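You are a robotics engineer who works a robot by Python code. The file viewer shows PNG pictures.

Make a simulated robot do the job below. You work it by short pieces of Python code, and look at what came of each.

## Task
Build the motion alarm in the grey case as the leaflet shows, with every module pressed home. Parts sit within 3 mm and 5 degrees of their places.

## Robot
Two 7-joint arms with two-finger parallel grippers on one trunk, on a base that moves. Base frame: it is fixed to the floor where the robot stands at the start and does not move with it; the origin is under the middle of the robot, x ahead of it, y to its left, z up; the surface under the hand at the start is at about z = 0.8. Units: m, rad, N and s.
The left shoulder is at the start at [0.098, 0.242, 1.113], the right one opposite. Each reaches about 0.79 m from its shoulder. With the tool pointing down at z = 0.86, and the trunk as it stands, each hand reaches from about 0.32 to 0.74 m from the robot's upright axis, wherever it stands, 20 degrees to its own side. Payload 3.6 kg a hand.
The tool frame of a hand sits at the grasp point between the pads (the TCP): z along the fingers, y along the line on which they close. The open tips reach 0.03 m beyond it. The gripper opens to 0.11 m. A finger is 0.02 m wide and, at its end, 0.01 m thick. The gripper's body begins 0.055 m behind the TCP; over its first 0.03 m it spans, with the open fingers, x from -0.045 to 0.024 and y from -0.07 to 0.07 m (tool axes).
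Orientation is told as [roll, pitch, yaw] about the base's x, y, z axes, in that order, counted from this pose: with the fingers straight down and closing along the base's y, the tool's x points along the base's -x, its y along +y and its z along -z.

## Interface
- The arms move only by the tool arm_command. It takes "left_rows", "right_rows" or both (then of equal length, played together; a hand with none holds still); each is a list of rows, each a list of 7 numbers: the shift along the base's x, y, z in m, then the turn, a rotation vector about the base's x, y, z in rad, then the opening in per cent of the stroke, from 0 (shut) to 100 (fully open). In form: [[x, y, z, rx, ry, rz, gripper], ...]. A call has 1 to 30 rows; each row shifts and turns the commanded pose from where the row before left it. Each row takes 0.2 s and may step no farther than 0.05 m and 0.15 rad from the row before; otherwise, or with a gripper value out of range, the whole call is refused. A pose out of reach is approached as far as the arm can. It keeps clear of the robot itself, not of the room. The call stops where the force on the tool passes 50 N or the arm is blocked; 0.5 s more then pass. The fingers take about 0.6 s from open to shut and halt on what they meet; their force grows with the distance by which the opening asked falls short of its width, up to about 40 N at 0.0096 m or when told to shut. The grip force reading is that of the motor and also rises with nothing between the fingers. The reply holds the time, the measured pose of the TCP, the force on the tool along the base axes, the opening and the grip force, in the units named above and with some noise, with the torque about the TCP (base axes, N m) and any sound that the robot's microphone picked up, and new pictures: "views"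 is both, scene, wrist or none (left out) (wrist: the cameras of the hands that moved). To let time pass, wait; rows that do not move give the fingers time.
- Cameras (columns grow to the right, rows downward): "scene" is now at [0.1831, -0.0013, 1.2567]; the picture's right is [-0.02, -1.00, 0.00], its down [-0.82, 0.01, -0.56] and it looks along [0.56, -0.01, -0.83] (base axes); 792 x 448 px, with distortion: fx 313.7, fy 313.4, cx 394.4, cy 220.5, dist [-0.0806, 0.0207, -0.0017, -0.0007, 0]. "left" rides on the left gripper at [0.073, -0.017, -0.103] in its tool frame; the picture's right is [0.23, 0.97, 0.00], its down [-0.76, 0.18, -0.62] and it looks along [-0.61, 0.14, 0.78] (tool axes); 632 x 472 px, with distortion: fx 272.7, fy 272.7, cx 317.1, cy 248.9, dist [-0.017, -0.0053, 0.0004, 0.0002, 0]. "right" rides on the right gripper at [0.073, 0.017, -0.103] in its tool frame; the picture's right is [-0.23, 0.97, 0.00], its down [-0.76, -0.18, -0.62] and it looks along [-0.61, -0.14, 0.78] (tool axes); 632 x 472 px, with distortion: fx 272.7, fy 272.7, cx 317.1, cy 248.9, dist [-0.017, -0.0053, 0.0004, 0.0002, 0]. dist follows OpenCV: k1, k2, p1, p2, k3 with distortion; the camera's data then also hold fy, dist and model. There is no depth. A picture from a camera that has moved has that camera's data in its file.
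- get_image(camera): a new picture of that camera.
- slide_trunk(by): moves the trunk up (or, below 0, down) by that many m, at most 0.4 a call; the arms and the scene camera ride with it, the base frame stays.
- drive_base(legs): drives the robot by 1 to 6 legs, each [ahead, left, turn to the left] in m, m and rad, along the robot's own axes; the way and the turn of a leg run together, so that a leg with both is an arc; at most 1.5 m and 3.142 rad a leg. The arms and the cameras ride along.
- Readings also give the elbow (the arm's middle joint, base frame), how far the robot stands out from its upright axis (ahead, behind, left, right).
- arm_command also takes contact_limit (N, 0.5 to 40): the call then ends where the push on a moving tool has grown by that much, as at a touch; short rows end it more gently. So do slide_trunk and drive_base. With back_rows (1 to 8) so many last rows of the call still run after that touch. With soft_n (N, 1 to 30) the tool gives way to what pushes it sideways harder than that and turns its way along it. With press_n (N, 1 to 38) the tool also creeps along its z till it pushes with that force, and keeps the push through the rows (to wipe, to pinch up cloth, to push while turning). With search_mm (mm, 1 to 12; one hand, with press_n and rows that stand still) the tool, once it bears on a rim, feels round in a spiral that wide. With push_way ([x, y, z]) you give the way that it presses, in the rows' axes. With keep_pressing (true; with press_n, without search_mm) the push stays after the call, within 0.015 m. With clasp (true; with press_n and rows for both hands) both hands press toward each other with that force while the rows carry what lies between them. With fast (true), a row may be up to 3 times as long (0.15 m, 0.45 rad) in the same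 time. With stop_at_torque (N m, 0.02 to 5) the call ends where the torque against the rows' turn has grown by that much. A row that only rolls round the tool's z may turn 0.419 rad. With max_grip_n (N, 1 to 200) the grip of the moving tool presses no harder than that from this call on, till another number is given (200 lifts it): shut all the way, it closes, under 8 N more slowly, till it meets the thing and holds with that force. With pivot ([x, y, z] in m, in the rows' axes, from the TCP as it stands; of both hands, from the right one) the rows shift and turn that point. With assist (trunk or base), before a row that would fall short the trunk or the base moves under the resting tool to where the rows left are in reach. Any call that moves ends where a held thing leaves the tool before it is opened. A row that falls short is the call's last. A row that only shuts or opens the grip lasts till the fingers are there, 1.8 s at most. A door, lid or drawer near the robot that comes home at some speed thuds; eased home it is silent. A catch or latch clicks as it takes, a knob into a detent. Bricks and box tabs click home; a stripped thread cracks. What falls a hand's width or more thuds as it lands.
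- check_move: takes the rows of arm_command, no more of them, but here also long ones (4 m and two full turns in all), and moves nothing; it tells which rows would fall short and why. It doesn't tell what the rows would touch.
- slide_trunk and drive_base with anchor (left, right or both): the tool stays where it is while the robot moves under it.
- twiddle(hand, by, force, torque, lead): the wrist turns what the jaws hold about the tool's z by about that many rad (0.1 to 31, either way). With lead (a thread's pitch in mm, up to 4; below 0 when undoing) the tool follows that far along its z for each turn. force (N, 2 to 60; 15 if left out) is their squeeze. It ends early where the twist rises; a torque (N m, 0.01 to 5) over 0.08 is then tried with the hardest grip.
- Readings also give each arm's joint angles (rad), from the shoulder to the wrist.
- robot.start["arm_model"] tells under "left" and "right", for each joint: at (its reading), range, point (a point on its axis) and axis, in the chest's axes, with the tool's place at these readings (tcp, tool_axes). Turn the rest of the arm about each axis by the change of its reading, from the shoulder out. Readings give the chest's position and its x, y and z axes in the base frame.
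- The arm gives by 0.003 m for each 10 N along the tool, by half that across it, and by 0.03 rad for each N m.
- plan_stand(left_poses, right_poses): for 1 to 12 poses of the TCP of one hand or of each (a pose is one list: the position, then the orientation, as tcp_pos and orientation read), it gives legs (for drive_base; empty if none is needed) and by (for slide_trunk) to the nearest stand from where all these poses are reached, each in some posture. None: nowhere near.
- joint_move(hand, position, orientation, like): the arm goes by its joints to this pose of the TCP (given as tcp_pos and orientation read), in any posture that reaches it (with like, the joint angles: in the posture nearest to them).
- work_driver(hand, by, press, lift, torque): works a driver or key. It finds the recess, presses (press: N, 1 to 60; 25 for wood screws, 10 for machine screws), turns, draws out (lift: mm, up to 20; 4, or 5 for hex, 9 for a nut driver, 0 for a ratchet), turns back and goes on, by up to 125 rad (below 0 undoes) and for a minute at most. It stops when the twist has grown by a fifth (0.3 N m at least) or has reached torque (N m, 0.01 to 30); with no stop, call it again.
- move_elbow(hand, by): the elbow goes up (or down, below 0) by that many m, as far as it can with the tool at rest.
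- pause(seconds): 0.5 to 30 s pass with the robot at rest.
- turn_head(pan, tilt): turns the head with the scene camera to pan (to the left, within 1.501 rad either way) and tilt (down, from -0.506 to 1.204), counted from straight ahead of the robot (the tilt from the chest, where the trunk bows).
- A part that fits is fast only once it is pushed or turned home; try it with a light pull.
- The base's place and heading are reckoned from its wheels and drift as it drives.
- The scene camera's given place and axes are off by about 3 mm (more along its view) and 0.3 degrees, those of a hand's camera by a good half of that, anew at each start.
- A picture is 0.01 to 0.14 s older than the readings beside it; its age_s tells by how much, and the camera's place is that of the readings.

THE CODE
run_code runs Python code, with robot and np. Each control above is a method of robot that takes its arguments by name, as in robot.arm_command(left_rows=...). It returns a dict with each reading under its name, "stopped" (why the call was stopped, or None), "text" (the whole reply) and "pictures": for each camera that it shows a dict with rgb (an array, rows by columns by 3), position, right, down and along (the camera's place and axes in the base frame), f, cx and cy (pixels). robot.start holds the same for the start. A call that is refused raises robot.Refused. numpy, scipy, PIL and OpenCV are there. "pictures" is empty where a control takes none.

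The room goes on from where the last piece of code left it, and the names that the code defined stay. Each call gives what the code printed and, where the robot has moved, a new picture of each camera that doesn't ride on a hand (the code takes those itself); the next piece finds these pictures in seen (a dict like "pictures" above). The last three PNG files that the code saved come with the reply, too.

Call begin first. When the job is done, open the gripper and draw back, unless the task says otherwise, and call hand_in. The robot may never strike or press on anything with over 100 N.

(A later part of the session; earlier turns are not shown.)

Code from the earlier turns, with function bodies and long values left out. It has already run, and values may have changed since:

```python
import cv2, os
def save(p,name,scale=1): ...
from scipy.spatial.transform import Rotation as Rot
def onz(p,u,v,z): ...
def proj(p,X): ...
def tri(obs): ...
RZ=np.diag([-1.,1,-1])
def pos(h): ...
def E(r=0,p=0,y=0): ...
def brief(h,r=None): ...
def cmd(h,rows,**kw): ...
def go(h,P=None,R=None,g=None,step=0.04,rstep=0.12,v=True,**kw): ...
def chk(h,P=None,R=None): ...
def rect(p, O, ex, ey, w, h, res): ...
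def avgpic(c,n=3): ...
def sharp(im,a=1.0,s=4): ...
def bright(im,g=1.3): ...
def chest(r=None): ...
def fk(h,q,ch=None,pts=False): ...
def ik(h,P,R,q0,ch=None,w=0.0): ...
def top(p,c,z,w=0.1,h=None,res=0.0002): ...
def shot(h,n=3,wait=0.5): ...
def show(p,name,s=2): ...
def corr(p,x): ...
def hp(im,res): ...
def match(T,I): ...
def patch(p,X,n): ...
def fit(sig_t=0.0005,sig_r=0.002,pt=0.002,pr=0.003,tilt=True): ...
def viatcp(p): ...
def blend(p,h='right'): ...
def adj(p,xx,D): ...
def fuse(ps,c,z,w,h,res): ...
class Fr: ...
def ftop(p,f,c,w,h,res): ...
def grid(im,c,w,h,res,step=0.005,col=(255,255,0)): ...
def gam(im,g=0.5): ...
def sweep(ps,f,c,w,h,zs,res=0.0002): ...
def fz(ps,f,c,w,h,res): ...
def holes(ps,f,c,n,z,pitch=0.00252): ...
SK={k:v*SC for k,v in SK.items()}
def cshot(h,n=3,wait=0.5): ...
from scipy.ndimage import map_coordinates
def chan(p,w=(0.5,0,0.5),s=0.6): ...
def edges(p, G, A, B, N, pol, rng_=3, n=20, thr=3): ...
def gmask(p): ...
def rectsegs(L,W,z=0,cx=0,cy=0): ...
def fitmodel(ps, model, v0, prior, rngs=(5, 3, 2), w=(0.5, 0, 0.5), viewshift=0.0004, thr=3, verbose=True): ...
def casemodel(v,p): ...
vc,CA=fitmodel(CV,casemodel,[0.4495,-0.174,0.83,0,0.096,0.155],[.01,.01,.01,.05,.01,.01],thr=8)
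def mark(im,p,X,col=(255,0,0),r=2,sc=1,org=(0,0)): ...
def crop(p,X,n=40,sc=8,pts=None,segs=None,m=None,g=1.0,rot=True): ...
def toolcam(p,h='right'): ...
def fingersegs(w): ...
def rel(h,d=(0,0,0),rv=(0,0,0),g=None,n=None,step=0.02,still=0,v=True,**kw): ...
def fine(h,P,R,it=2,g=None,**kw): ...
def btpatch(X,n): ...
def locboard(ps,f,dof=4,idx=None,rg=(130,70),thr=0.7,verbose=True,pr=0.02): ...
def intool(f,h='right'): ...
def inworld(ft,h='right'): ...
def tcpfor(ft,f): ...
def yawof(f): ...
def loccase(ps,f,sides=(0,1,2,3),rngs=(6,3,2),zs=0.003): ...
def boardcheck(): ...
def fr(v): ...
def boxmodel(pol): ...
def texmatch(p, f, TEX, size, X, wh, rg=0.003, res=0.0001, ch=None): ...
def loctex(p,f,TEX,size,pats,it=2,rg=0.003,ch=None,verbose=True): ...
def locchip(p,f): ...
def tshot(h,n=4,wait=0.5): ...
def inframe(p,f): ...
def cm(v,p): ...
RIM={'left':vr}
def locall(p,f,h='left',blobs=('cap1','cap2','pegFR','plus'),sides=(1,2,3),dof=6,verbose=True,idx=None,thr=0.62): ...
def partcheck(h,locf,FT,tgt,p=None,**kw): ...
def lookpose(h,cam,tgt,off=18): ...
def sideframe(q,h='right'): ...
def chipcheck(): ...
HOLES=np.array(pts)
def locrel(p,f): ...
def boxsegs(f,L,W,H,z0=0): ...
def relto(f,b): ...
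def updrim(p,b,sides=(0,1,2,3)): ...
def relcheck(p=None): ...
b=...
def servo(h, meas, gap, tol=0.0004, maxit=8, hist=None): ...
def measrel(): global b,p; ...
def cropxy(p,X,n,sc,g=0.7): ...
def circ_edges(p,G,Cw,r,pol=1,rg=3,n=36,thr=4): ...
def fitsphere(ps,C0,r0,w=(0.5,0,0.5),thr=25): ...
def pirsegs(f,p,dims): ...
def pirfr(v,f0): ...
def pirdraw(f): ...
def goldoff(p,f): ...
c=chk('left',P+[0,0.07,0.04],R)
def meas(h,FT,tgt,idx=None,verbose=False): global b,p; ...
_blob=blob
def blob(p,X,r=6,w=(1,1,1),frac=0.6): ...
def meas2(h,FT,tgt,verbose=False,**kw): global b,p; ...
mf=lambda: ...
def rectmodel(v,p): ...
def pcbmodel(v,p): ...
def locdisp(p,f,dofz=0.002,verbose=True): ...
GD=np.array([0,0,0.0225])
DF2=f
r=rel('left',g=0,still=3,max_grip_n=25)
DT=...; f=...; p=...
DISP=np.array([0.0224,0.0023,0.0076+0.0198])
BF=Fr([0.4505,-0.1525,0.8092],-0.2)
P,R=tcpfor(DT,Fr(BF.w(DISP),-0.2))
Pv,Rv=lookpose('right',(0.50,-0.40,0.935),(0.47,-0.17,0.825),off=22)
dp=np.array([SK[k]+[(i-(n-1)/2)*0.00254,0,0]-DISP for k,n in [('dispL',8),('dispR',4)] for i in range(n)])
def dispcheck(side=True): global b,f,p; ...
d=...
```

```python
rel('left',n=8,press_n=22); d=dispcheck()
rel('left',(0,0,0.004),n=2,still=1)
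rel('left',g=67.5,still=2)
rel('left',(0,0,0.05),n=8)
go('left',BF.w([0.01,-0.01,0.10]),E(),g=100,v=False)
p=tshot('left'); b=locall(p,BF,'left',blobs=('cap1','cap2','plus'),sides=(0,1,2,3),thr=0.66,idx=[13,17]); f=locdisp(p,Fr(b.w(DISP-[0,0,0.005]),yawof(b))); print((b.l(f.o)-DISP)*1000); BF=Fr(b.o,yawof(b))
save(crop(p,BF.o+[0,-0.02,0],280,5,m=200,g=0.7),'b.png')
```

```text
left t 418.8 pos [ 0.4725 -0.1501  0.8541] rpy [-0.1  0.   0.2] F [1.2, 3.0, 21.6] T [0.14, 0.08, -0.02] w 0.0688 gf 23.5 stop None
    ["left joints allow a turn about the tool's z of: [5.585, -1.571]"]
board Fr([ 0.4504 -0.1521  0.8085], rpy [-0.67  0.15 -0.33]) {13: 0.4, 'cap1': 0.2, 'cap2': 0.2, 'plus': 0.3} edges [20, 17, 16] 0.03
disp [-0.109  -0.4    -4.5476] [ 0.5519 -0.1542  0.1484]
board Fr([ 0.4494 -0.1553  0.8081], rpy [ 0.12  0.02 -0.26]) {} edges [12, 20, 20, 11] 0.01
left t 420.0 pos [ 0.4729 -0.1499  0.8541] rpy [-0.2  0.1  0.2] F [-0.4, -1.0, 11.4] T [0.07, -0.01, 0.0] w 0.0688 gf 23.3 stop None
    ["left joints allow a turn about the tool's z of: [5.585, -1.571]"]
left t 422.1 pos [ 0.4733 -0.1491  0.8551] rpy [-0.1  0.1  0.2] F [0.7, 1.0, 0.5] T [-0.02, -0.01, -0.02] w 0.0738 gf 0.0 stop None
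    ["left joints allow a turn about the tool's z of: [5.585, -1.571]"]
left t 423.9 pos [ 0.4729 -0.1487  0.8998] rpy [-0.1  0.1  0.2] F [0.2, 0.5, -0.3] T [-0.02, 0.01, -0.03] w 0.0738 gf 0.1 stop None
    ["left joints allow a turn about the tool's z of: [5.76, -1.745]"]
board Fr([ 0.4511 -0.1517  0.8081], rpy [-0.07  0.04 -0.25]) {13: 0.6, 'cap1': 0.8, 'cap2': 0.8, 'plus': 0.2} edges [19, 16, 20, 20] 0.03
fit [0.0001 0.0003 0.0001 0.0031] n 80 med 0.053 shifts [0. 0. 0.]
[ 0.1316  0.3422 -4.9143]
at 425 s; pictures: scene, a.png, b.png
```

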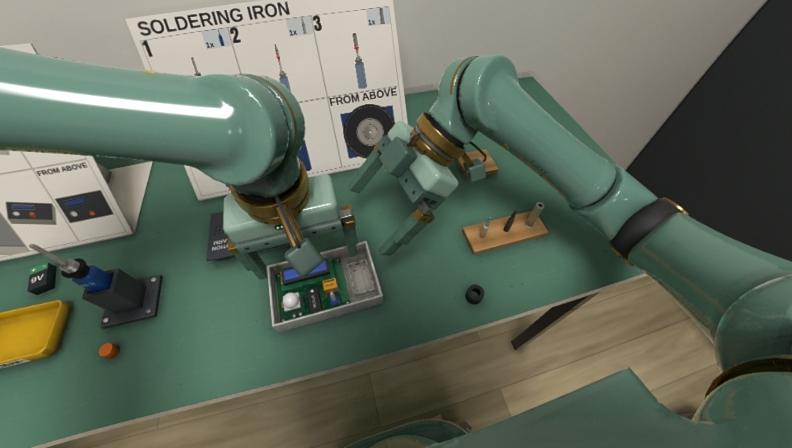

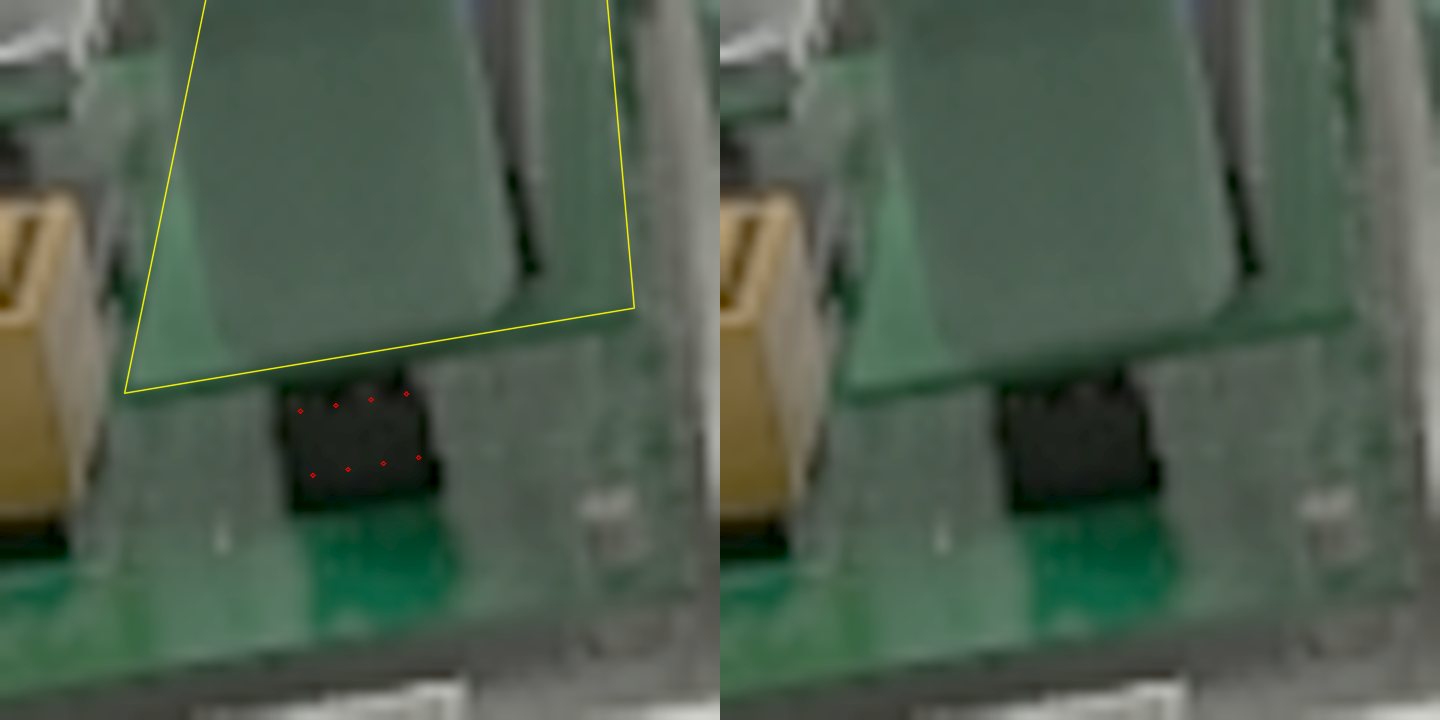

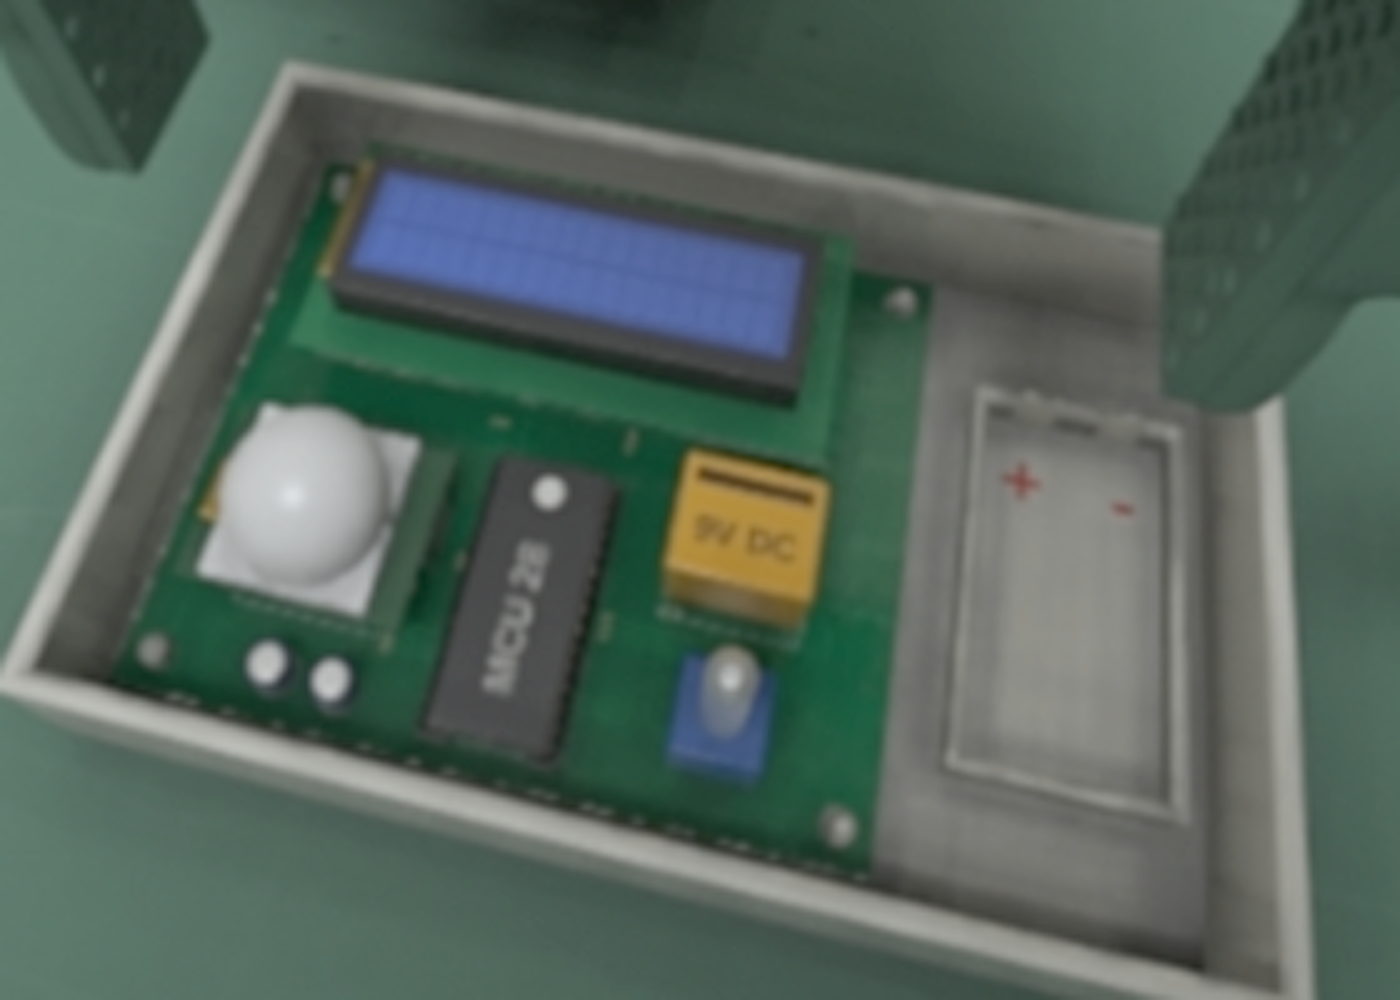

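```python
CF0=Fr(vc[:3],np.degrees(vc[3]))
for z in (-0.0225,-0.0215,-0.0205,-0.0195): print(z,[sweep(CA,CF0,c_,w,h,[z],0.0001)[0].round(2) for c_,w,h in [((-0.0257,-0.0555),0.024,0.005),((0,-0.041),0.005,0.04)]])
c_=(0,-0.0555,-0.0215); save(np.hstack([grid(gam(ftop(p,CF0,c_,0.04,0.064,0.0001),0.8),c_,0.04,0.064,0.0001) for p in (CA[0],CA[2],CA[3],CA[4])]),'c.png')
go('right',pos('right')+[0,-0.10,0.08],None,v=False); go('right',(0.45,-0.47,1.03),E(),v=False)
go('left',(0.40,-0.12,1.03),E(),g=70,v=False); go('left',(0.39,0.29,1.03),E(0,0,-30),v=False)
ac=np.array([0.592,0.278,0]); AV=[]
for yaw,P in [(0,(0.60,0.29,0.90)),(-45,(0.595,0.275,0.90)),(-80,(0.595,0.262,0.885)),(-120,(0.585,0.27,0.90))]:
    go('left',P,E(0,0,yaw),rstep=0.14); AV.append(cshot('left'))
save(np.hstack([grid(gam(top(p,ac,0.817,0.05,0.07,0.000125),0.7),ac,0.05,0.07,0.000125) for p in AV]),'a.png')
save(np.hstack([crop(p,ac+[0,0,0.812],100,4,g=0.7) for p in AV]),'b.png')
```

```text
-0.0225 [np.float64(0.51), np.float64(0.45)]
-0.0215 [np.float64(0.56), np.float64(0.56)]
-0.0205 [np.float64(0.54), np.float64(0.64)]
-0.0195 [np.float64(0.47), np.float64(0.6)]
left t 436.2 pos [0.6042 0.2928 0.8981] rpy [ 0.3  0.3 -0.1] F [0.3, 0.1, -0.2] T [-0.02, 0.02, -0.02] w 0.0768 gf 0.0 stop None
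    ["left joints allow a turn about the tool's z of: [3.84, -2.443]"]
left t 438.2 pos [0.5944 0.2736 0.901 ] rpy [ -0.4  -0.1 -44.9] F [-1.0, 0.5, 0.1] T [0.03, 0.01, 0.01] w 0.0768 gf 0.0 stop None
    ["left joints allow a turn about the tool's z of: [3.142, -3.142]"]
left t 440.3 pos [0.5953 0.2636 0.8861] rpy [ -0.1  -0.1 -80.2] F [0.0, 0.3, 0.0] T [-0.01, 0.01, -0.01] w 0.0768 gf 0.0 stop None
    ["left joints allow a turn about the tool's z of: [2.443, -3.84]"]
left t 442.2 pos [0.584  0.2686 0.9003] rpy [  -0.1    0.  -119.9] F [0.5, 0.7, -0.3] T [0.0, -0.01, -0.01] w 0.0768 gf 0.0 stop None
    ["left joints allow a turn about the tool's z of: [1.745, -4.363]"]
at 443 s; pictures: scene, c.png, a.png, b.png
```

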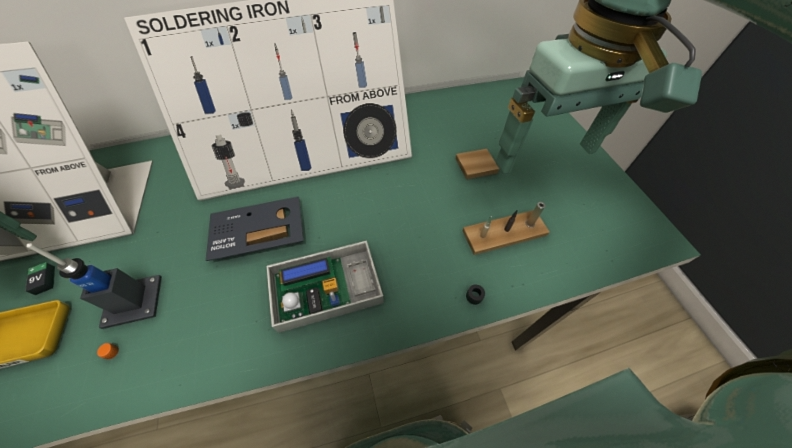

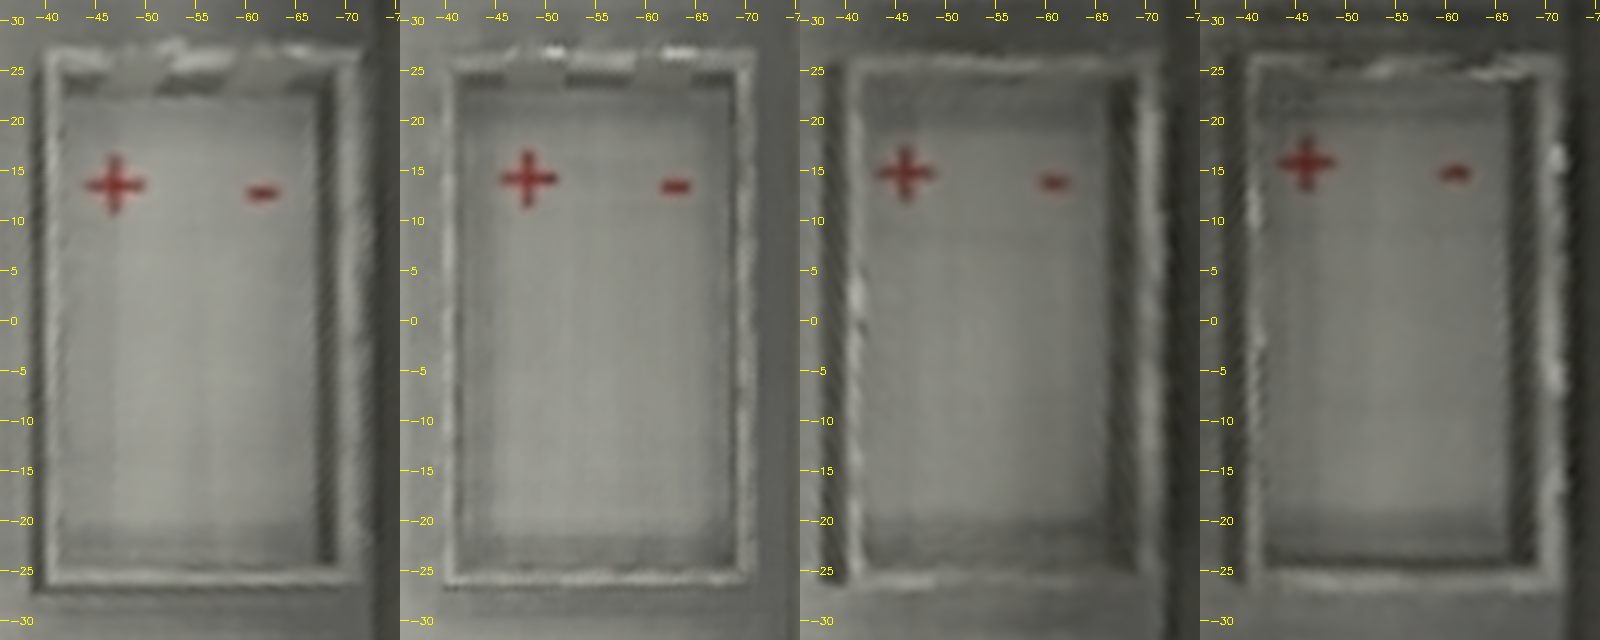

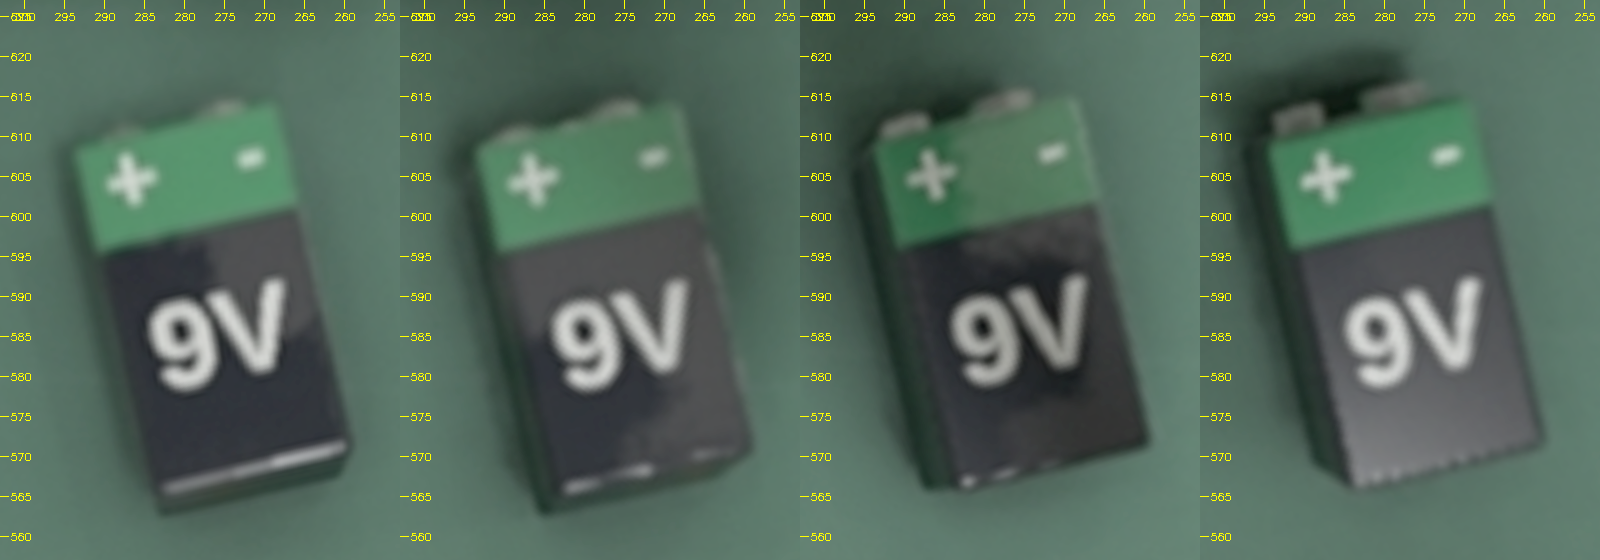

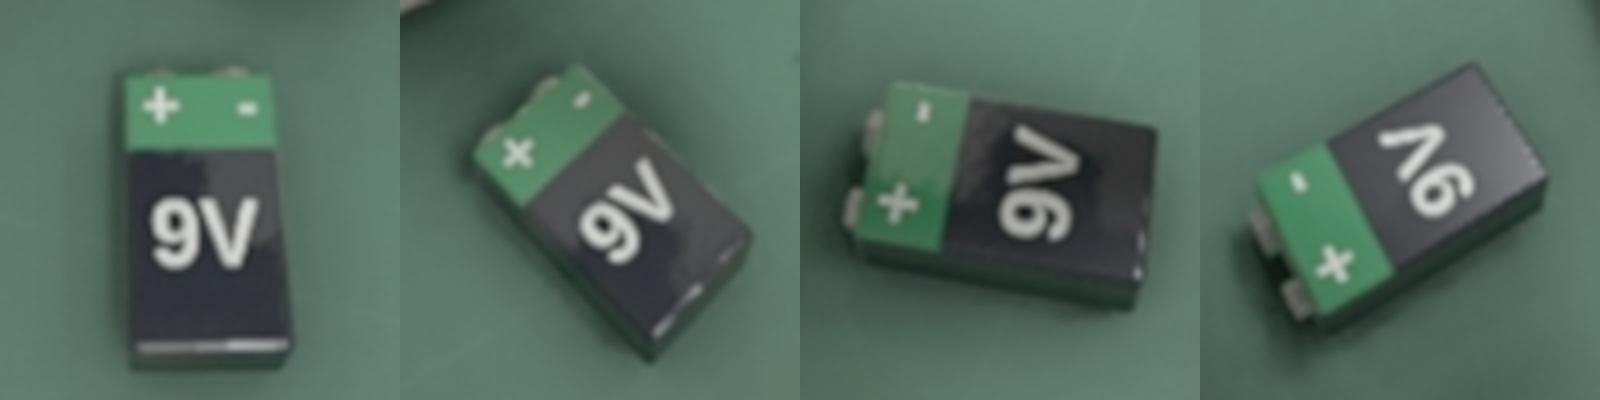

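```python
def batm(v,p):
    f=Fr(v[:3],np.degrees(v[3])); c=f.l(p['position']); S=[]
    for i,(a,b,n) in enumerate(rectsegs(v[4],v[5])):
        vis=(c-a)@n>0
        if i in(1,3): a=a.copy();b=b.copy(); (a if a[0]>0 else b)[0]=0.008
        S.append(None if (vis and i!=0) else (f.w(a),f.w(b),f.R@n,-1 if i==0 else 1))
    return S
va,AA=fitmodel(AV,batm,[0.5902,0.2766,0.817,np.radians(12.3),0.0445,0.026],[.002,.002,.001,.03,.002,.002],rngs=(3,2,2),w=(0.5,-1,0.5),thr=2)
AF=Fr(va[:3],np.degrees(va[3])); print(AF)
c_=(0,0,0); save(np.hstack([grid(gam(ftop(p,AF,c_,0.04,0.06,0.0001),0.7),c_,0.04,0.06,0.0001) for p in AA]),'a.png')
print([tri([(p,*blob(p,AF.w(X),r=6,w=(1,0,1))) for p in AA]) for X in [(0.016,0.007,0),(0.0155,-0.008,0)]])
```

```text
fit [0.5899 0.2763 0.8161 0.2234 0.0451 0.026 ] n 220 med 0.081 shifts [0.0002 0.0004 0.0001]
Fr([0.5899 0.2763 0.8161], rpy [ 0.   0.  12.8])
[(array([0.6048, 0.2867, 0.817 ]), [0.0, 0.0001, 0.0001, 0.0001]), (array([0.6075, 0.2717, 0.817 ]), [0.0001, 0.0001, 0.0, 0.0001])]
at 443 s; pictures: a.png
```

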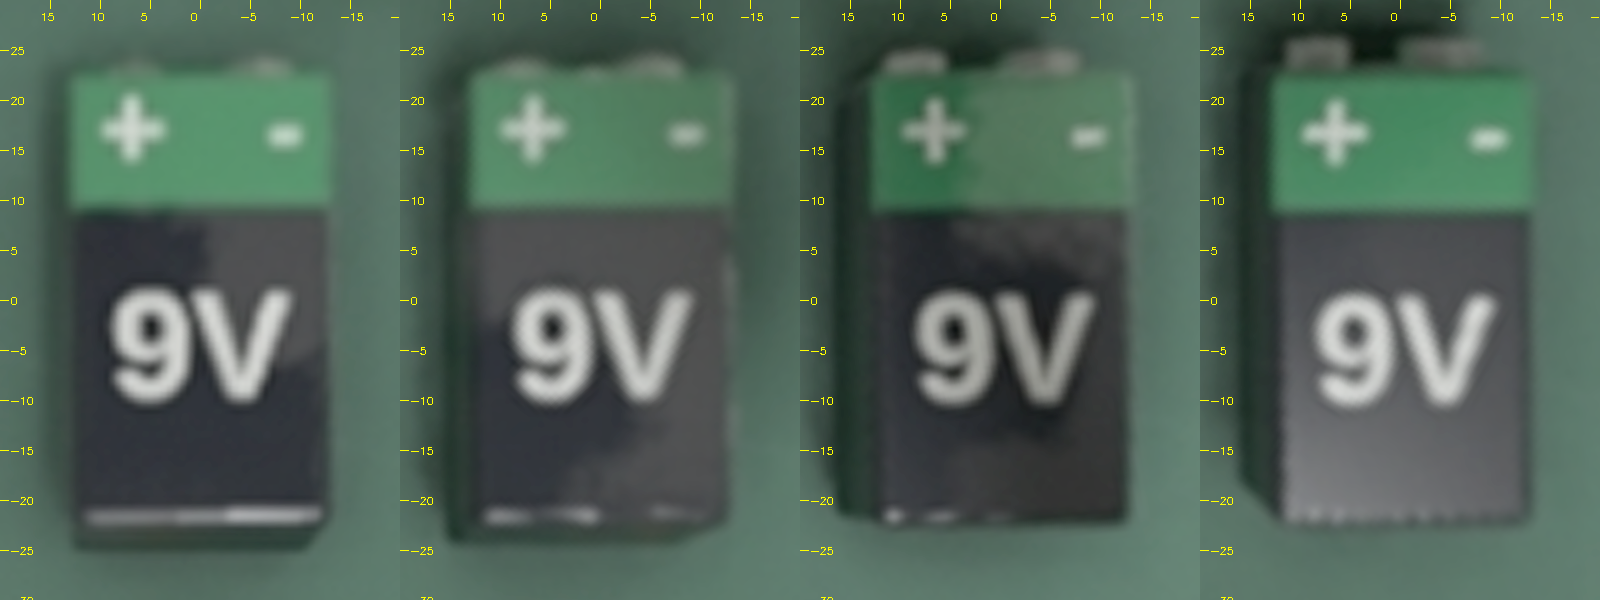

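```python
va,AA=fitmodel(AV,batm,[0.5900,0.2766,0.817,np.radians(12.8),0.045,0.026],[.002,.002,.00001,.03,.0005,.0005],rngs=(3,2,2),w=(0.5,-1,0.5),thr=2)
AF=Fr(va[:3],np.degrees(va[3])); print(AF)
ATEX=np.mean([ftop(p,AF,(0,0,0),0.04,0.06,0.0001) for p in AA],0).astype(np.uint8)
save(np.hstack([grid(gam(ATEX,0.7),(0,0,0),0.04,0.06,0.0001)]),'b.png')
AP=[((0.0165,0.007),(0.009,0.009)),((0.016,-0.008),(0.008,0.007)),((-0.0045,0.005),(0.010,0.014)),((-0.0045,-0.004),(0.012,0.014))]
chb=lambda a: (lambda g: g-cv2.GaussianBlur(g,(0,0),20))(a[...,0].astype(np.float32))
def locbat(p,f,pats=AP): return loctex(p,f,ATEX,(0.04,0.06),pats,ch=chb)
GA=np.array([0.0005,0,0.03-0.004]); R=E(0,0,yawof(AF)-90)
go('left',AF.w(GA)+[0,0,0.035],R,g=53,step=0.02,v=False); fine('left',AF.w(GA)+[0,0,0.006],R,step=0.012)
p=tshot('left'); f=locbat(p,AF); d=f.l(pos('left')); print(d*1000); save(crop(p,f.o,200,6,m=130,g=0.7),'a.png')
```

```text
fit [0.5898 0.2764 0.817  0.2234 0.0448 0.0258] n 220 med 0.081 shifts [0.0003 0.0004 0.0001]
Fr([0.5898 0.2764 0.817 ], rpy [ 0.   0.  12.8])
left t 447.5 pos [0.5906 0.2762 0.8492] rpy [  0.1   0.2 -77.1] F [1.1, -0.1, 0.1] T [0.03, -0.02, -0.01] w 0.0587 gf 0.1 stop None
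    ["left joints allow a turn about the tool's z of: [2.443, -3.84]"]
tex Fr([0.5905 0.2757 0.817 ], rpy [ 0.    0.   12.85]) [0.95, 0.98, 0.96, 0.96] scale 0.9997
[ 0.1315  0.5673 32.2002]
at 448 s; pictures: scene, b.png, a.png
```

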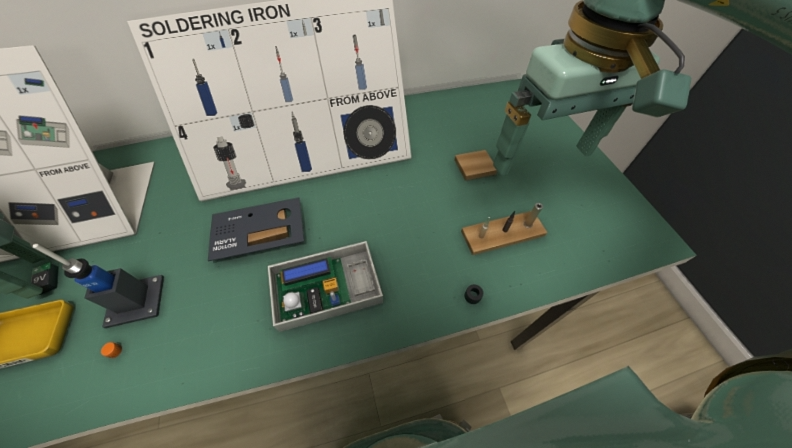

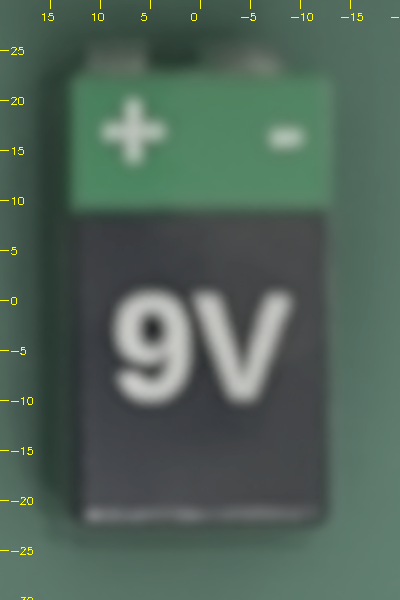

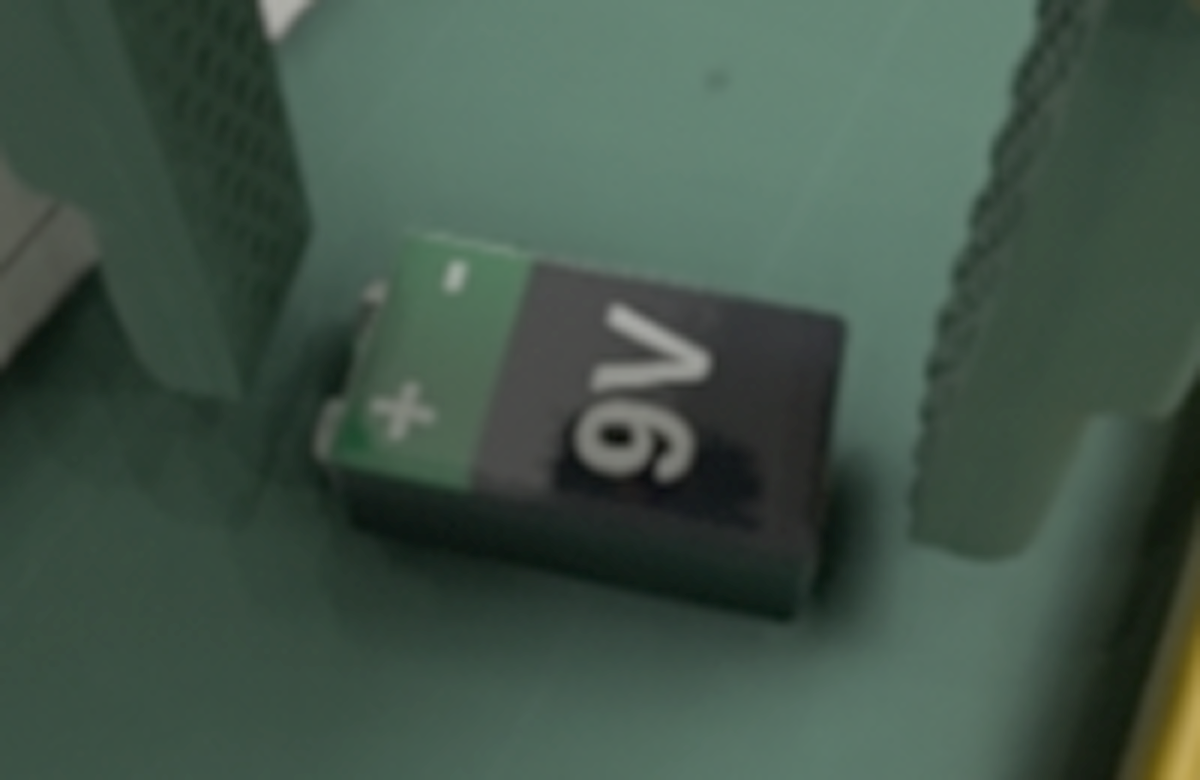

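```python
AF2=f
rel('left',f.R@(GA-d)*[0.7,0.7,1],n=3,still=2,contact_limit=3)
p=tshot('left'); f=locbat(p,AF2); print(f.l(pos('left'))*1000)
r=rel('left',g=0,still=3,max_grip_n=22)
p=tshot('left'); f=locbat(p,AF2,[AP[0],AP[2],AP[3]]); print(f.l(pos('left'))*1000); AT=intool(f,'left')
if r['left_gripper_width']>0.04:
    rel('left',(0,0,0.025),n=4)
    p=tshot('left'); f=locbat(p,inworld(AT,'left'),[AP[0],AP[2],AP[3]]); print(f.l(pos('left'))*1000); AT=intool(f,'left')
save(crop(p,f.o,200,6,m=130,g=0.7,segs=boxsegs(f,0.045,0.026,0.017)),'a.png')
```

```text
left t 449.2 pos [0.5883 0.275  0.8439] rpy [  0.1   0.2 -77.1] F [-0.4, -0.6, 0.4] T [-0.02, 0.02, 0.01] w 0.0587 gf 0.0 stop None
    ["left joints allow a turn about the tool's z of: [2.443, -3.84]"]
tex Fr([0.5895 0.2756 0.817 ], rpy [ 0.    0.   12.78]) [0.95, 0.98, 0.95, 0.95] scale 1.0063
[-1.3126 -0.2821 27.0002]
left t 451.3 pos [0.5887 0.2755 0.8441] rpy [ -0.1   0.5 -77.2] F [-1.0, 0.5, 1.7] T [0.01, 0.0, 0.02] w 0.0449 gf 20.1 stop None
    ["left joints allow a turn about the tool's z of: [2.443, -3.84]"]
tex Fr([0.5887 0.2757 0.817 ], rpy [ 0.    0.   12.54]) [0.89, 0.96, 0.95] scale 1.0062
[ 0.0897 -0.2725 27.1002]
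left t 453.0 pos [0.5903 0.2767 0.8701] rpy [ -0.1   0.3 -77.2] F [-0.4, -0.7, -0.7] T [0.0, 0.03, 0.0] w 0.0449 gf 20.1 stop None
    ["left joints allow a turn about the tool's z of: [2.443, -3.84]"]
tex Fr([0.5902 0.2765 0.8431], rpy [-0.23 -0.   12.52]) [0.89, 0.96, 0.95] scale 1.0062
[ 0.0807 -0.269  27.1002]
at 454 s; pictures: scene, a.png
```

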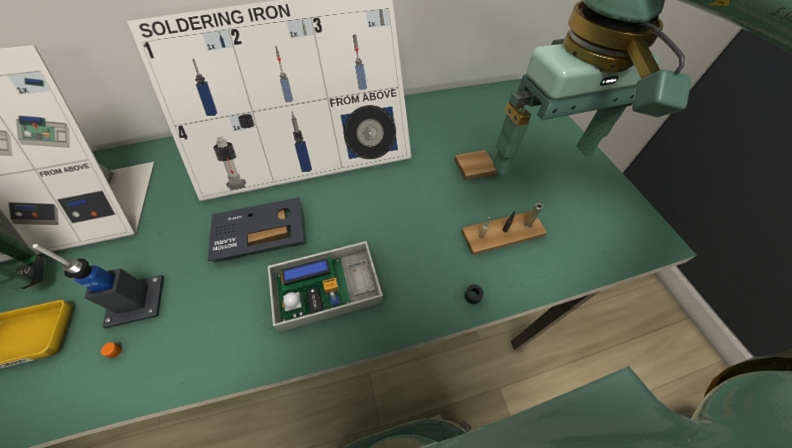

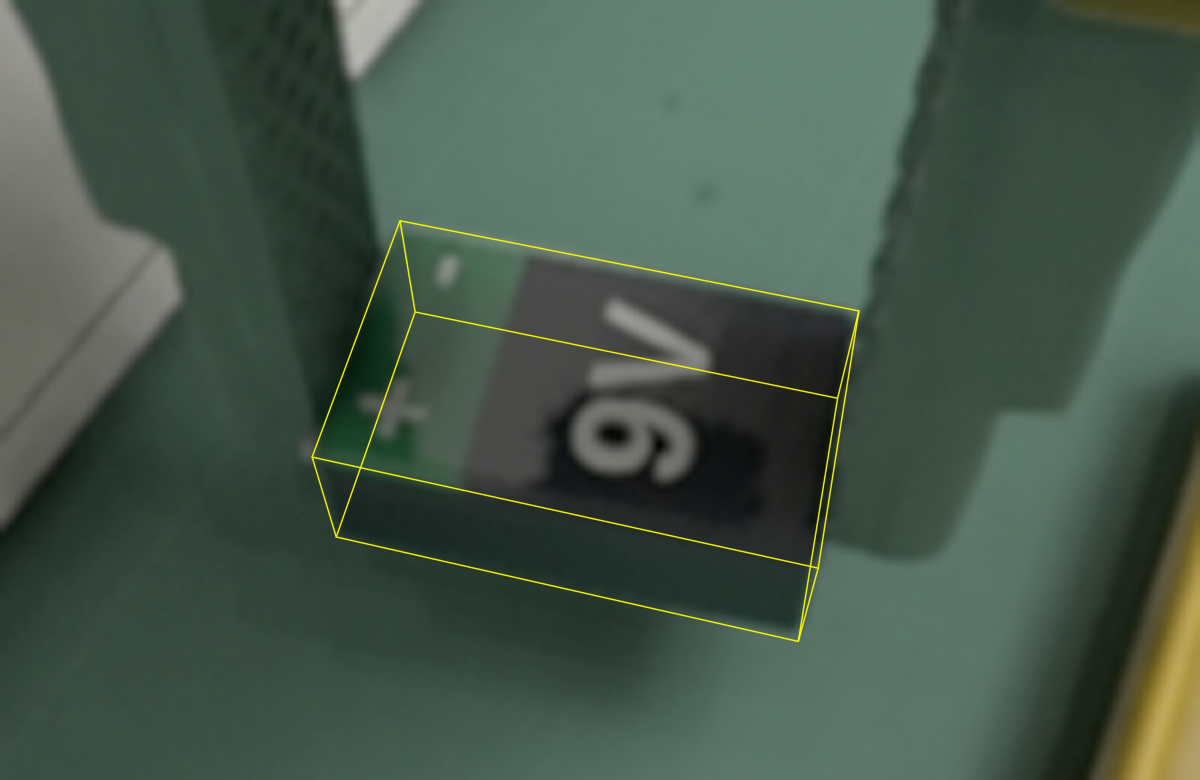

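```python
AT=Fr(AT.o-[0,0,0.0005],R=AT.R)
go('left',(0.57,0.285,1.02),None,step=0.03,v=False); go('left',(0.40,0.27,1.03),E(0,0,-90),step=0.03,v=False); go('left',(0.41,-0.15,1.0),None,step=0.035,v=False)
g=Fr(RIM['left'][:3],np.degrees(RIM['left'][3])); CF=Fr(BF.w(g.o),yawof(BF)+yawof(g)); print(CF)
BAT=np.array([-0.0016,-0.0554,-0.0205+0.017])   # bottom at the top of the bay wall
P,R=tcpfor(AT,Fr(CF.w(BAT),yawof(CF)))
go('left',P+[0,0,0.06],R,step=0.025,v=False); fine('left',P+[0,0,0.026],R,step=0.015)
def loccase2(p,f,sides=(0,1,2,3),verbose=True):
    def m(v,p):
        g=Fr(v[:3],np.degrees(v[3])); return [(g.w(a),g.w(b),g.R@n,1) if i in sides else None for i,(a,b,n) in enumerate(rectsegs(0.0961,0.156))]
    v,_=fitmodel([p],m,[*f.o,np.radians(yawof(f))],[.01,.01,.002,.05],rngs=(6,3,2),thr=8,viewshift=1e-6,verbose=verbose); return Fr(v[:3],np.degrees(v[3]))
def batcheck(sv=True):
    global p,c,f
    p=tshot('left'); f=locbat(p,inworld(AT,'left'),[AP[0],AP[2],AP[3]]); c=loccase2(p,CF,verbose=sv); d=c.l(f.o)-BAT; print('bat',d*1000,Rot.from_matrix(c.R.T@f.R).as_euler('xyz',degrees=True))
    if sv: save(crop(p,c.w([0,-0.03,0]),330,4,m=240,g=0.7,segs=boxsegs(f,0.045,0.026,0.017)[:4]+[(c.w(a),c.w(b)) for a,b,n in rectsegs(0.0514,0.0295,-0.0205,0,-0.0554)+rectsegs(0.0961,0.156)]),'a.png')
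    return d
d=batcheck()
```

```text
Fr([ 0.4508 -0.1713  0.8287], rpy [ 0.   0.  -0.1])
left t 466.2 pos [ 0.4498 -0.2285  0.8773] rpy [ -0.3   0.6 -89.6] F [0.2, 0.6, 0.0] T [-0.01, 0.0, 0.01] w 0.0449 gf 19.4 stop None
    ["left joints allow a turn about the tool's z of: [4.189, -3.316]"]
tex Fr([ 0.4497 -0.2278  0.8508], rpy [0.11 0.23 0.26]) [0.98, 0.97, 0.97] scale 1.0015
fit [ 0.4514 -0.1704  0.8297 -0.0014] n 30 med 0.03 shifts [0. 0. 0.]
bat [-0.085  -1.9867 24.6055] [0.1139 0.2295 0.3423]
at 467 s; pictures: scene, a.png
```

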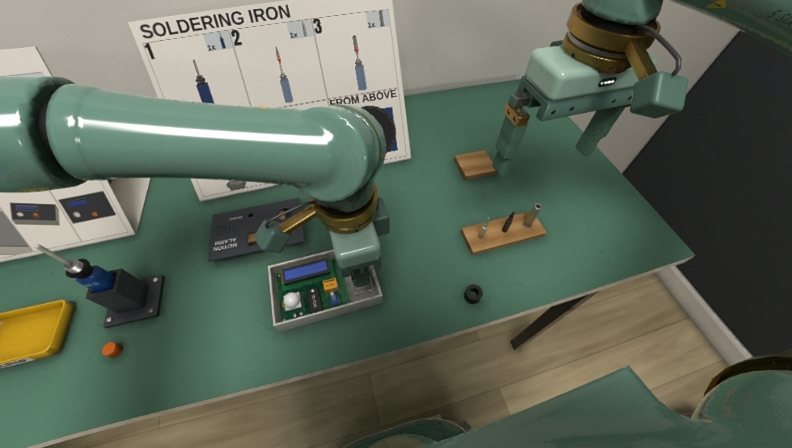

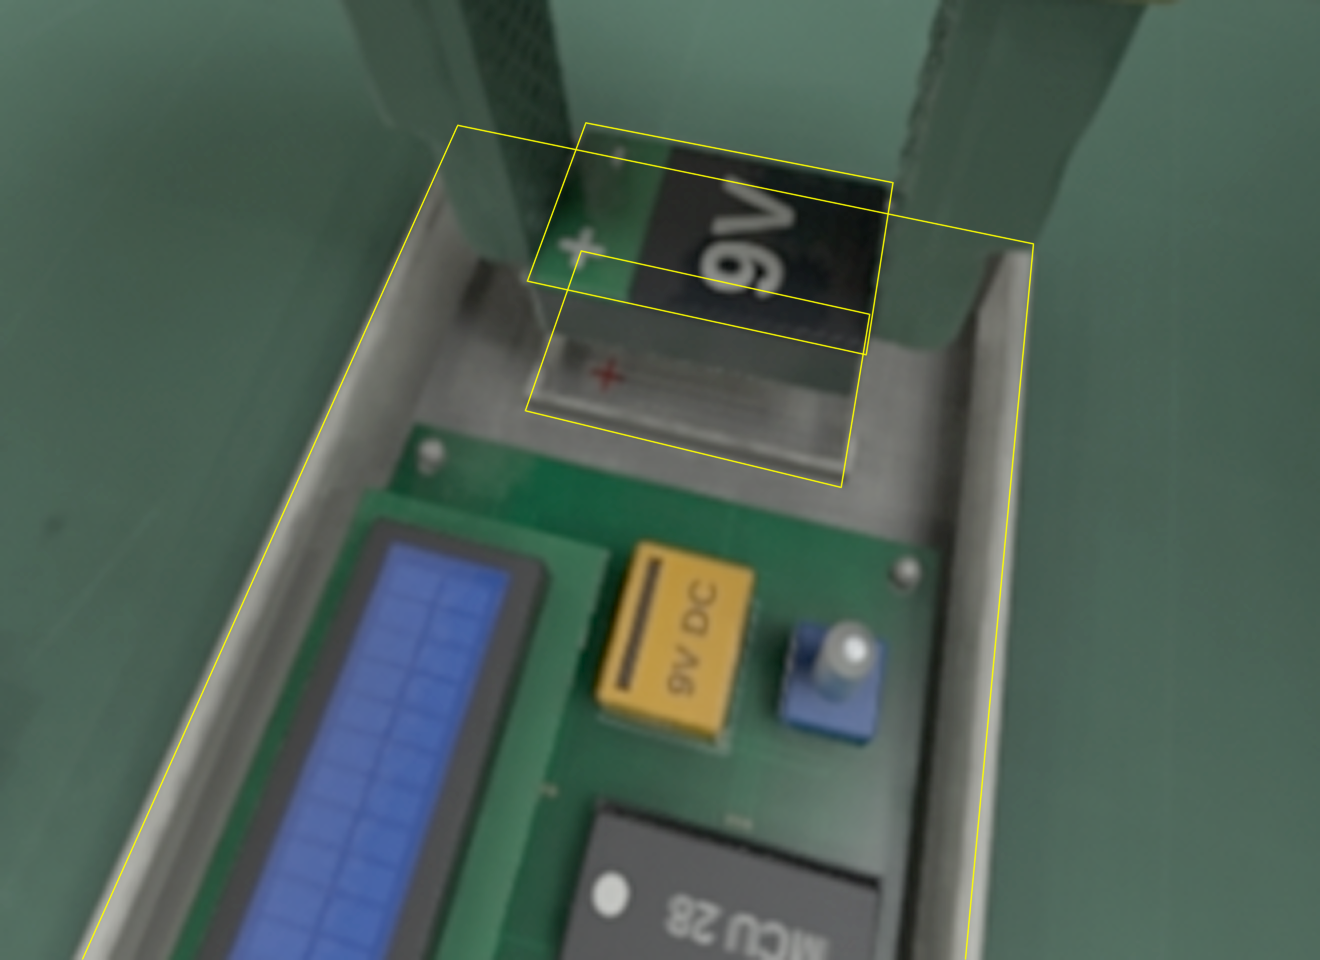

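```python
def ridge(p,f,A,B,across=(0,1,0),rg=0.004):
    A=np.array(A,float);B=np.array(B,float); s=np.arange(-rg,rg,0.00005); G=chan(p,(1/3,1/3,1/3),0.4); pr=0
    for t in np.linspace(0,1,25):
        uv=proj(p,f.w(A+t*(B-A)+s[:,None]*np.array(across))); pr=pr+map_coordinates(G,[uv[:,1],uv[:,0]],order=3,mode='nearest')/25
    return s[pr.argmax()],pr
print('ridge in right views',[round(ridge(q,CF0,(-0.018,-0.0407,-0.0205),(0.018,-0.0407,-0.0205))[0]*1000,2) for q in CA],[round(ridge(q,CF0,(-0.018,-0.0701,-0.0205),(0.018,-0.0701,-0.0205))[0]*1000,2) for q in CA])
plusC=CF0.l(tri([(q,*_blob(q,CF0.w([0.0148,-0.048,-0.0265]),r=6,w=(1,-1,0),frac=0.4)) for q in CA])[0]); print(plusC)
def yrefs(p,c):
    out={}
    out['ridge']=ridge(p,c,(-0.018,-0.0407,-0.0205),(0.018,-0.0407,-0.0205))[0]
    for k,X in {'peg1':(0.037,-0.027,-0.0175),'peg2':(-0.037,-0.027,-0.0175)}.items():
        Y=c.l(onz(p,*_blob(p,c.w(X),r=6,w=(1,0,1),frac=0.7),c.w(X)[2]))-X; out[k]=Y[:2]
    Y=c.l(onz(p,*_blob(p,c.w(plusC),r=7,w=(1,-1,0),frac=0.4),c.w(plusC)[2]))-plusC; out['plus']=Y[:2]
    return {k:(np.array(v)*1000).round(2) for k,v in out.items()}
print(yrefs(p,c))
```

```text
ridge in right views [np.float64(0.15), np.float64(0.2), np.float64(0.45), np.float64(0.15), np.float64(0.2)] [np.float64(0.2), np.float64(0.3), np.float64(0.4), np.float64(0.35), np.float64(0.15)]
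[ 0.0155 -0.0484 -0.0264]
{'ridge': np.float64(-3.05), 'peg1': array([-0.2 , -3.43]), 'peg2': array([-0.13, -3.28]), 'plus': array([ 0.2, -3.1])}
at 467 s; pictures: none, as the robot has not moved
```

```python
BAT=np.array([-0.0016,-0.05515,-0.0205+0.017])
def pegy(p,c):
    return np.mean([(c.l(onz(p,*_blob(p,c.w(X),r=6,w=(1,0,1),frac=0.7),c.w(X)[2]))-X)[1] for X in [np.array((0.037,-0.027,-0.0175)),np.array((-0.037,-0.027,-0.0175))]])+0.0001
CF=Fr(c.w([0,-0.00325,0]),yawof(c))
def batcheck(sv=True):
    global p,c,f
    p=tshot('left'); f=loctex(p,inworld(AT,'left'),ATEX,(0.04,0.06),[AP[0],AP[2],AP[3]],ch=chb,verbose=sv); c=loccase2(p,CF,sides=(0,2),verbose=sv)
    for k in range(2): c=Fr(c.w([0,pegy(p,c),0]),yawof(c))
    d=c.l(f.o)-BAT; print('bat',d*1000,Rot.from_matrix(c.R.T@f.R).as_euler('xyz',degrees=True))
    if sv: save(crop(p,c.w([0,-0.03,0]),330,4,m=240,g=0.7,segs=boxsegs(f,0.045,0.026,0.017)[:4]+[(c.w(a),c.w(b)) for a,b,n in rectsegs(0.0514,0.02935,-0.0205,0,-0.05515)+rectsegs(0.0961,0.156)]),'a.png')
    return d
d=batcheck(); print(yrefs(p,c)); brief('left')
```

```text
tex Fr([ 0.4497 -0.2278  0.8507], rpy [0.11 0.23 0.26]) [0.98, 0.97, 0.97] scale 1.0015
fit [ 0.4514 -0.1737  0.8296 -0.0013] n 29 med 0.03 shifts [0. 0. 0.]
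bat [-0.1061  1.126  24.6045] [0.1139 0.2295 0.3387]
{'ridge': np.float64(0.3), 'peg1': array([-0.18, -0.06]), 'peg2': array([-0.11, -0.14]), 'plus': array([0.22, 0.26])}
left t 467.2 pos [ 0.4499 -0.2284  0.8773] rpy [ -0.3   0.6 -89.6] F [0.3, 0.9, -0.3] T [-0.01, 0.03, -0.02] w 0.0449 gf 19.5 stop None
at 467 s; pictures: scene, a.png
```

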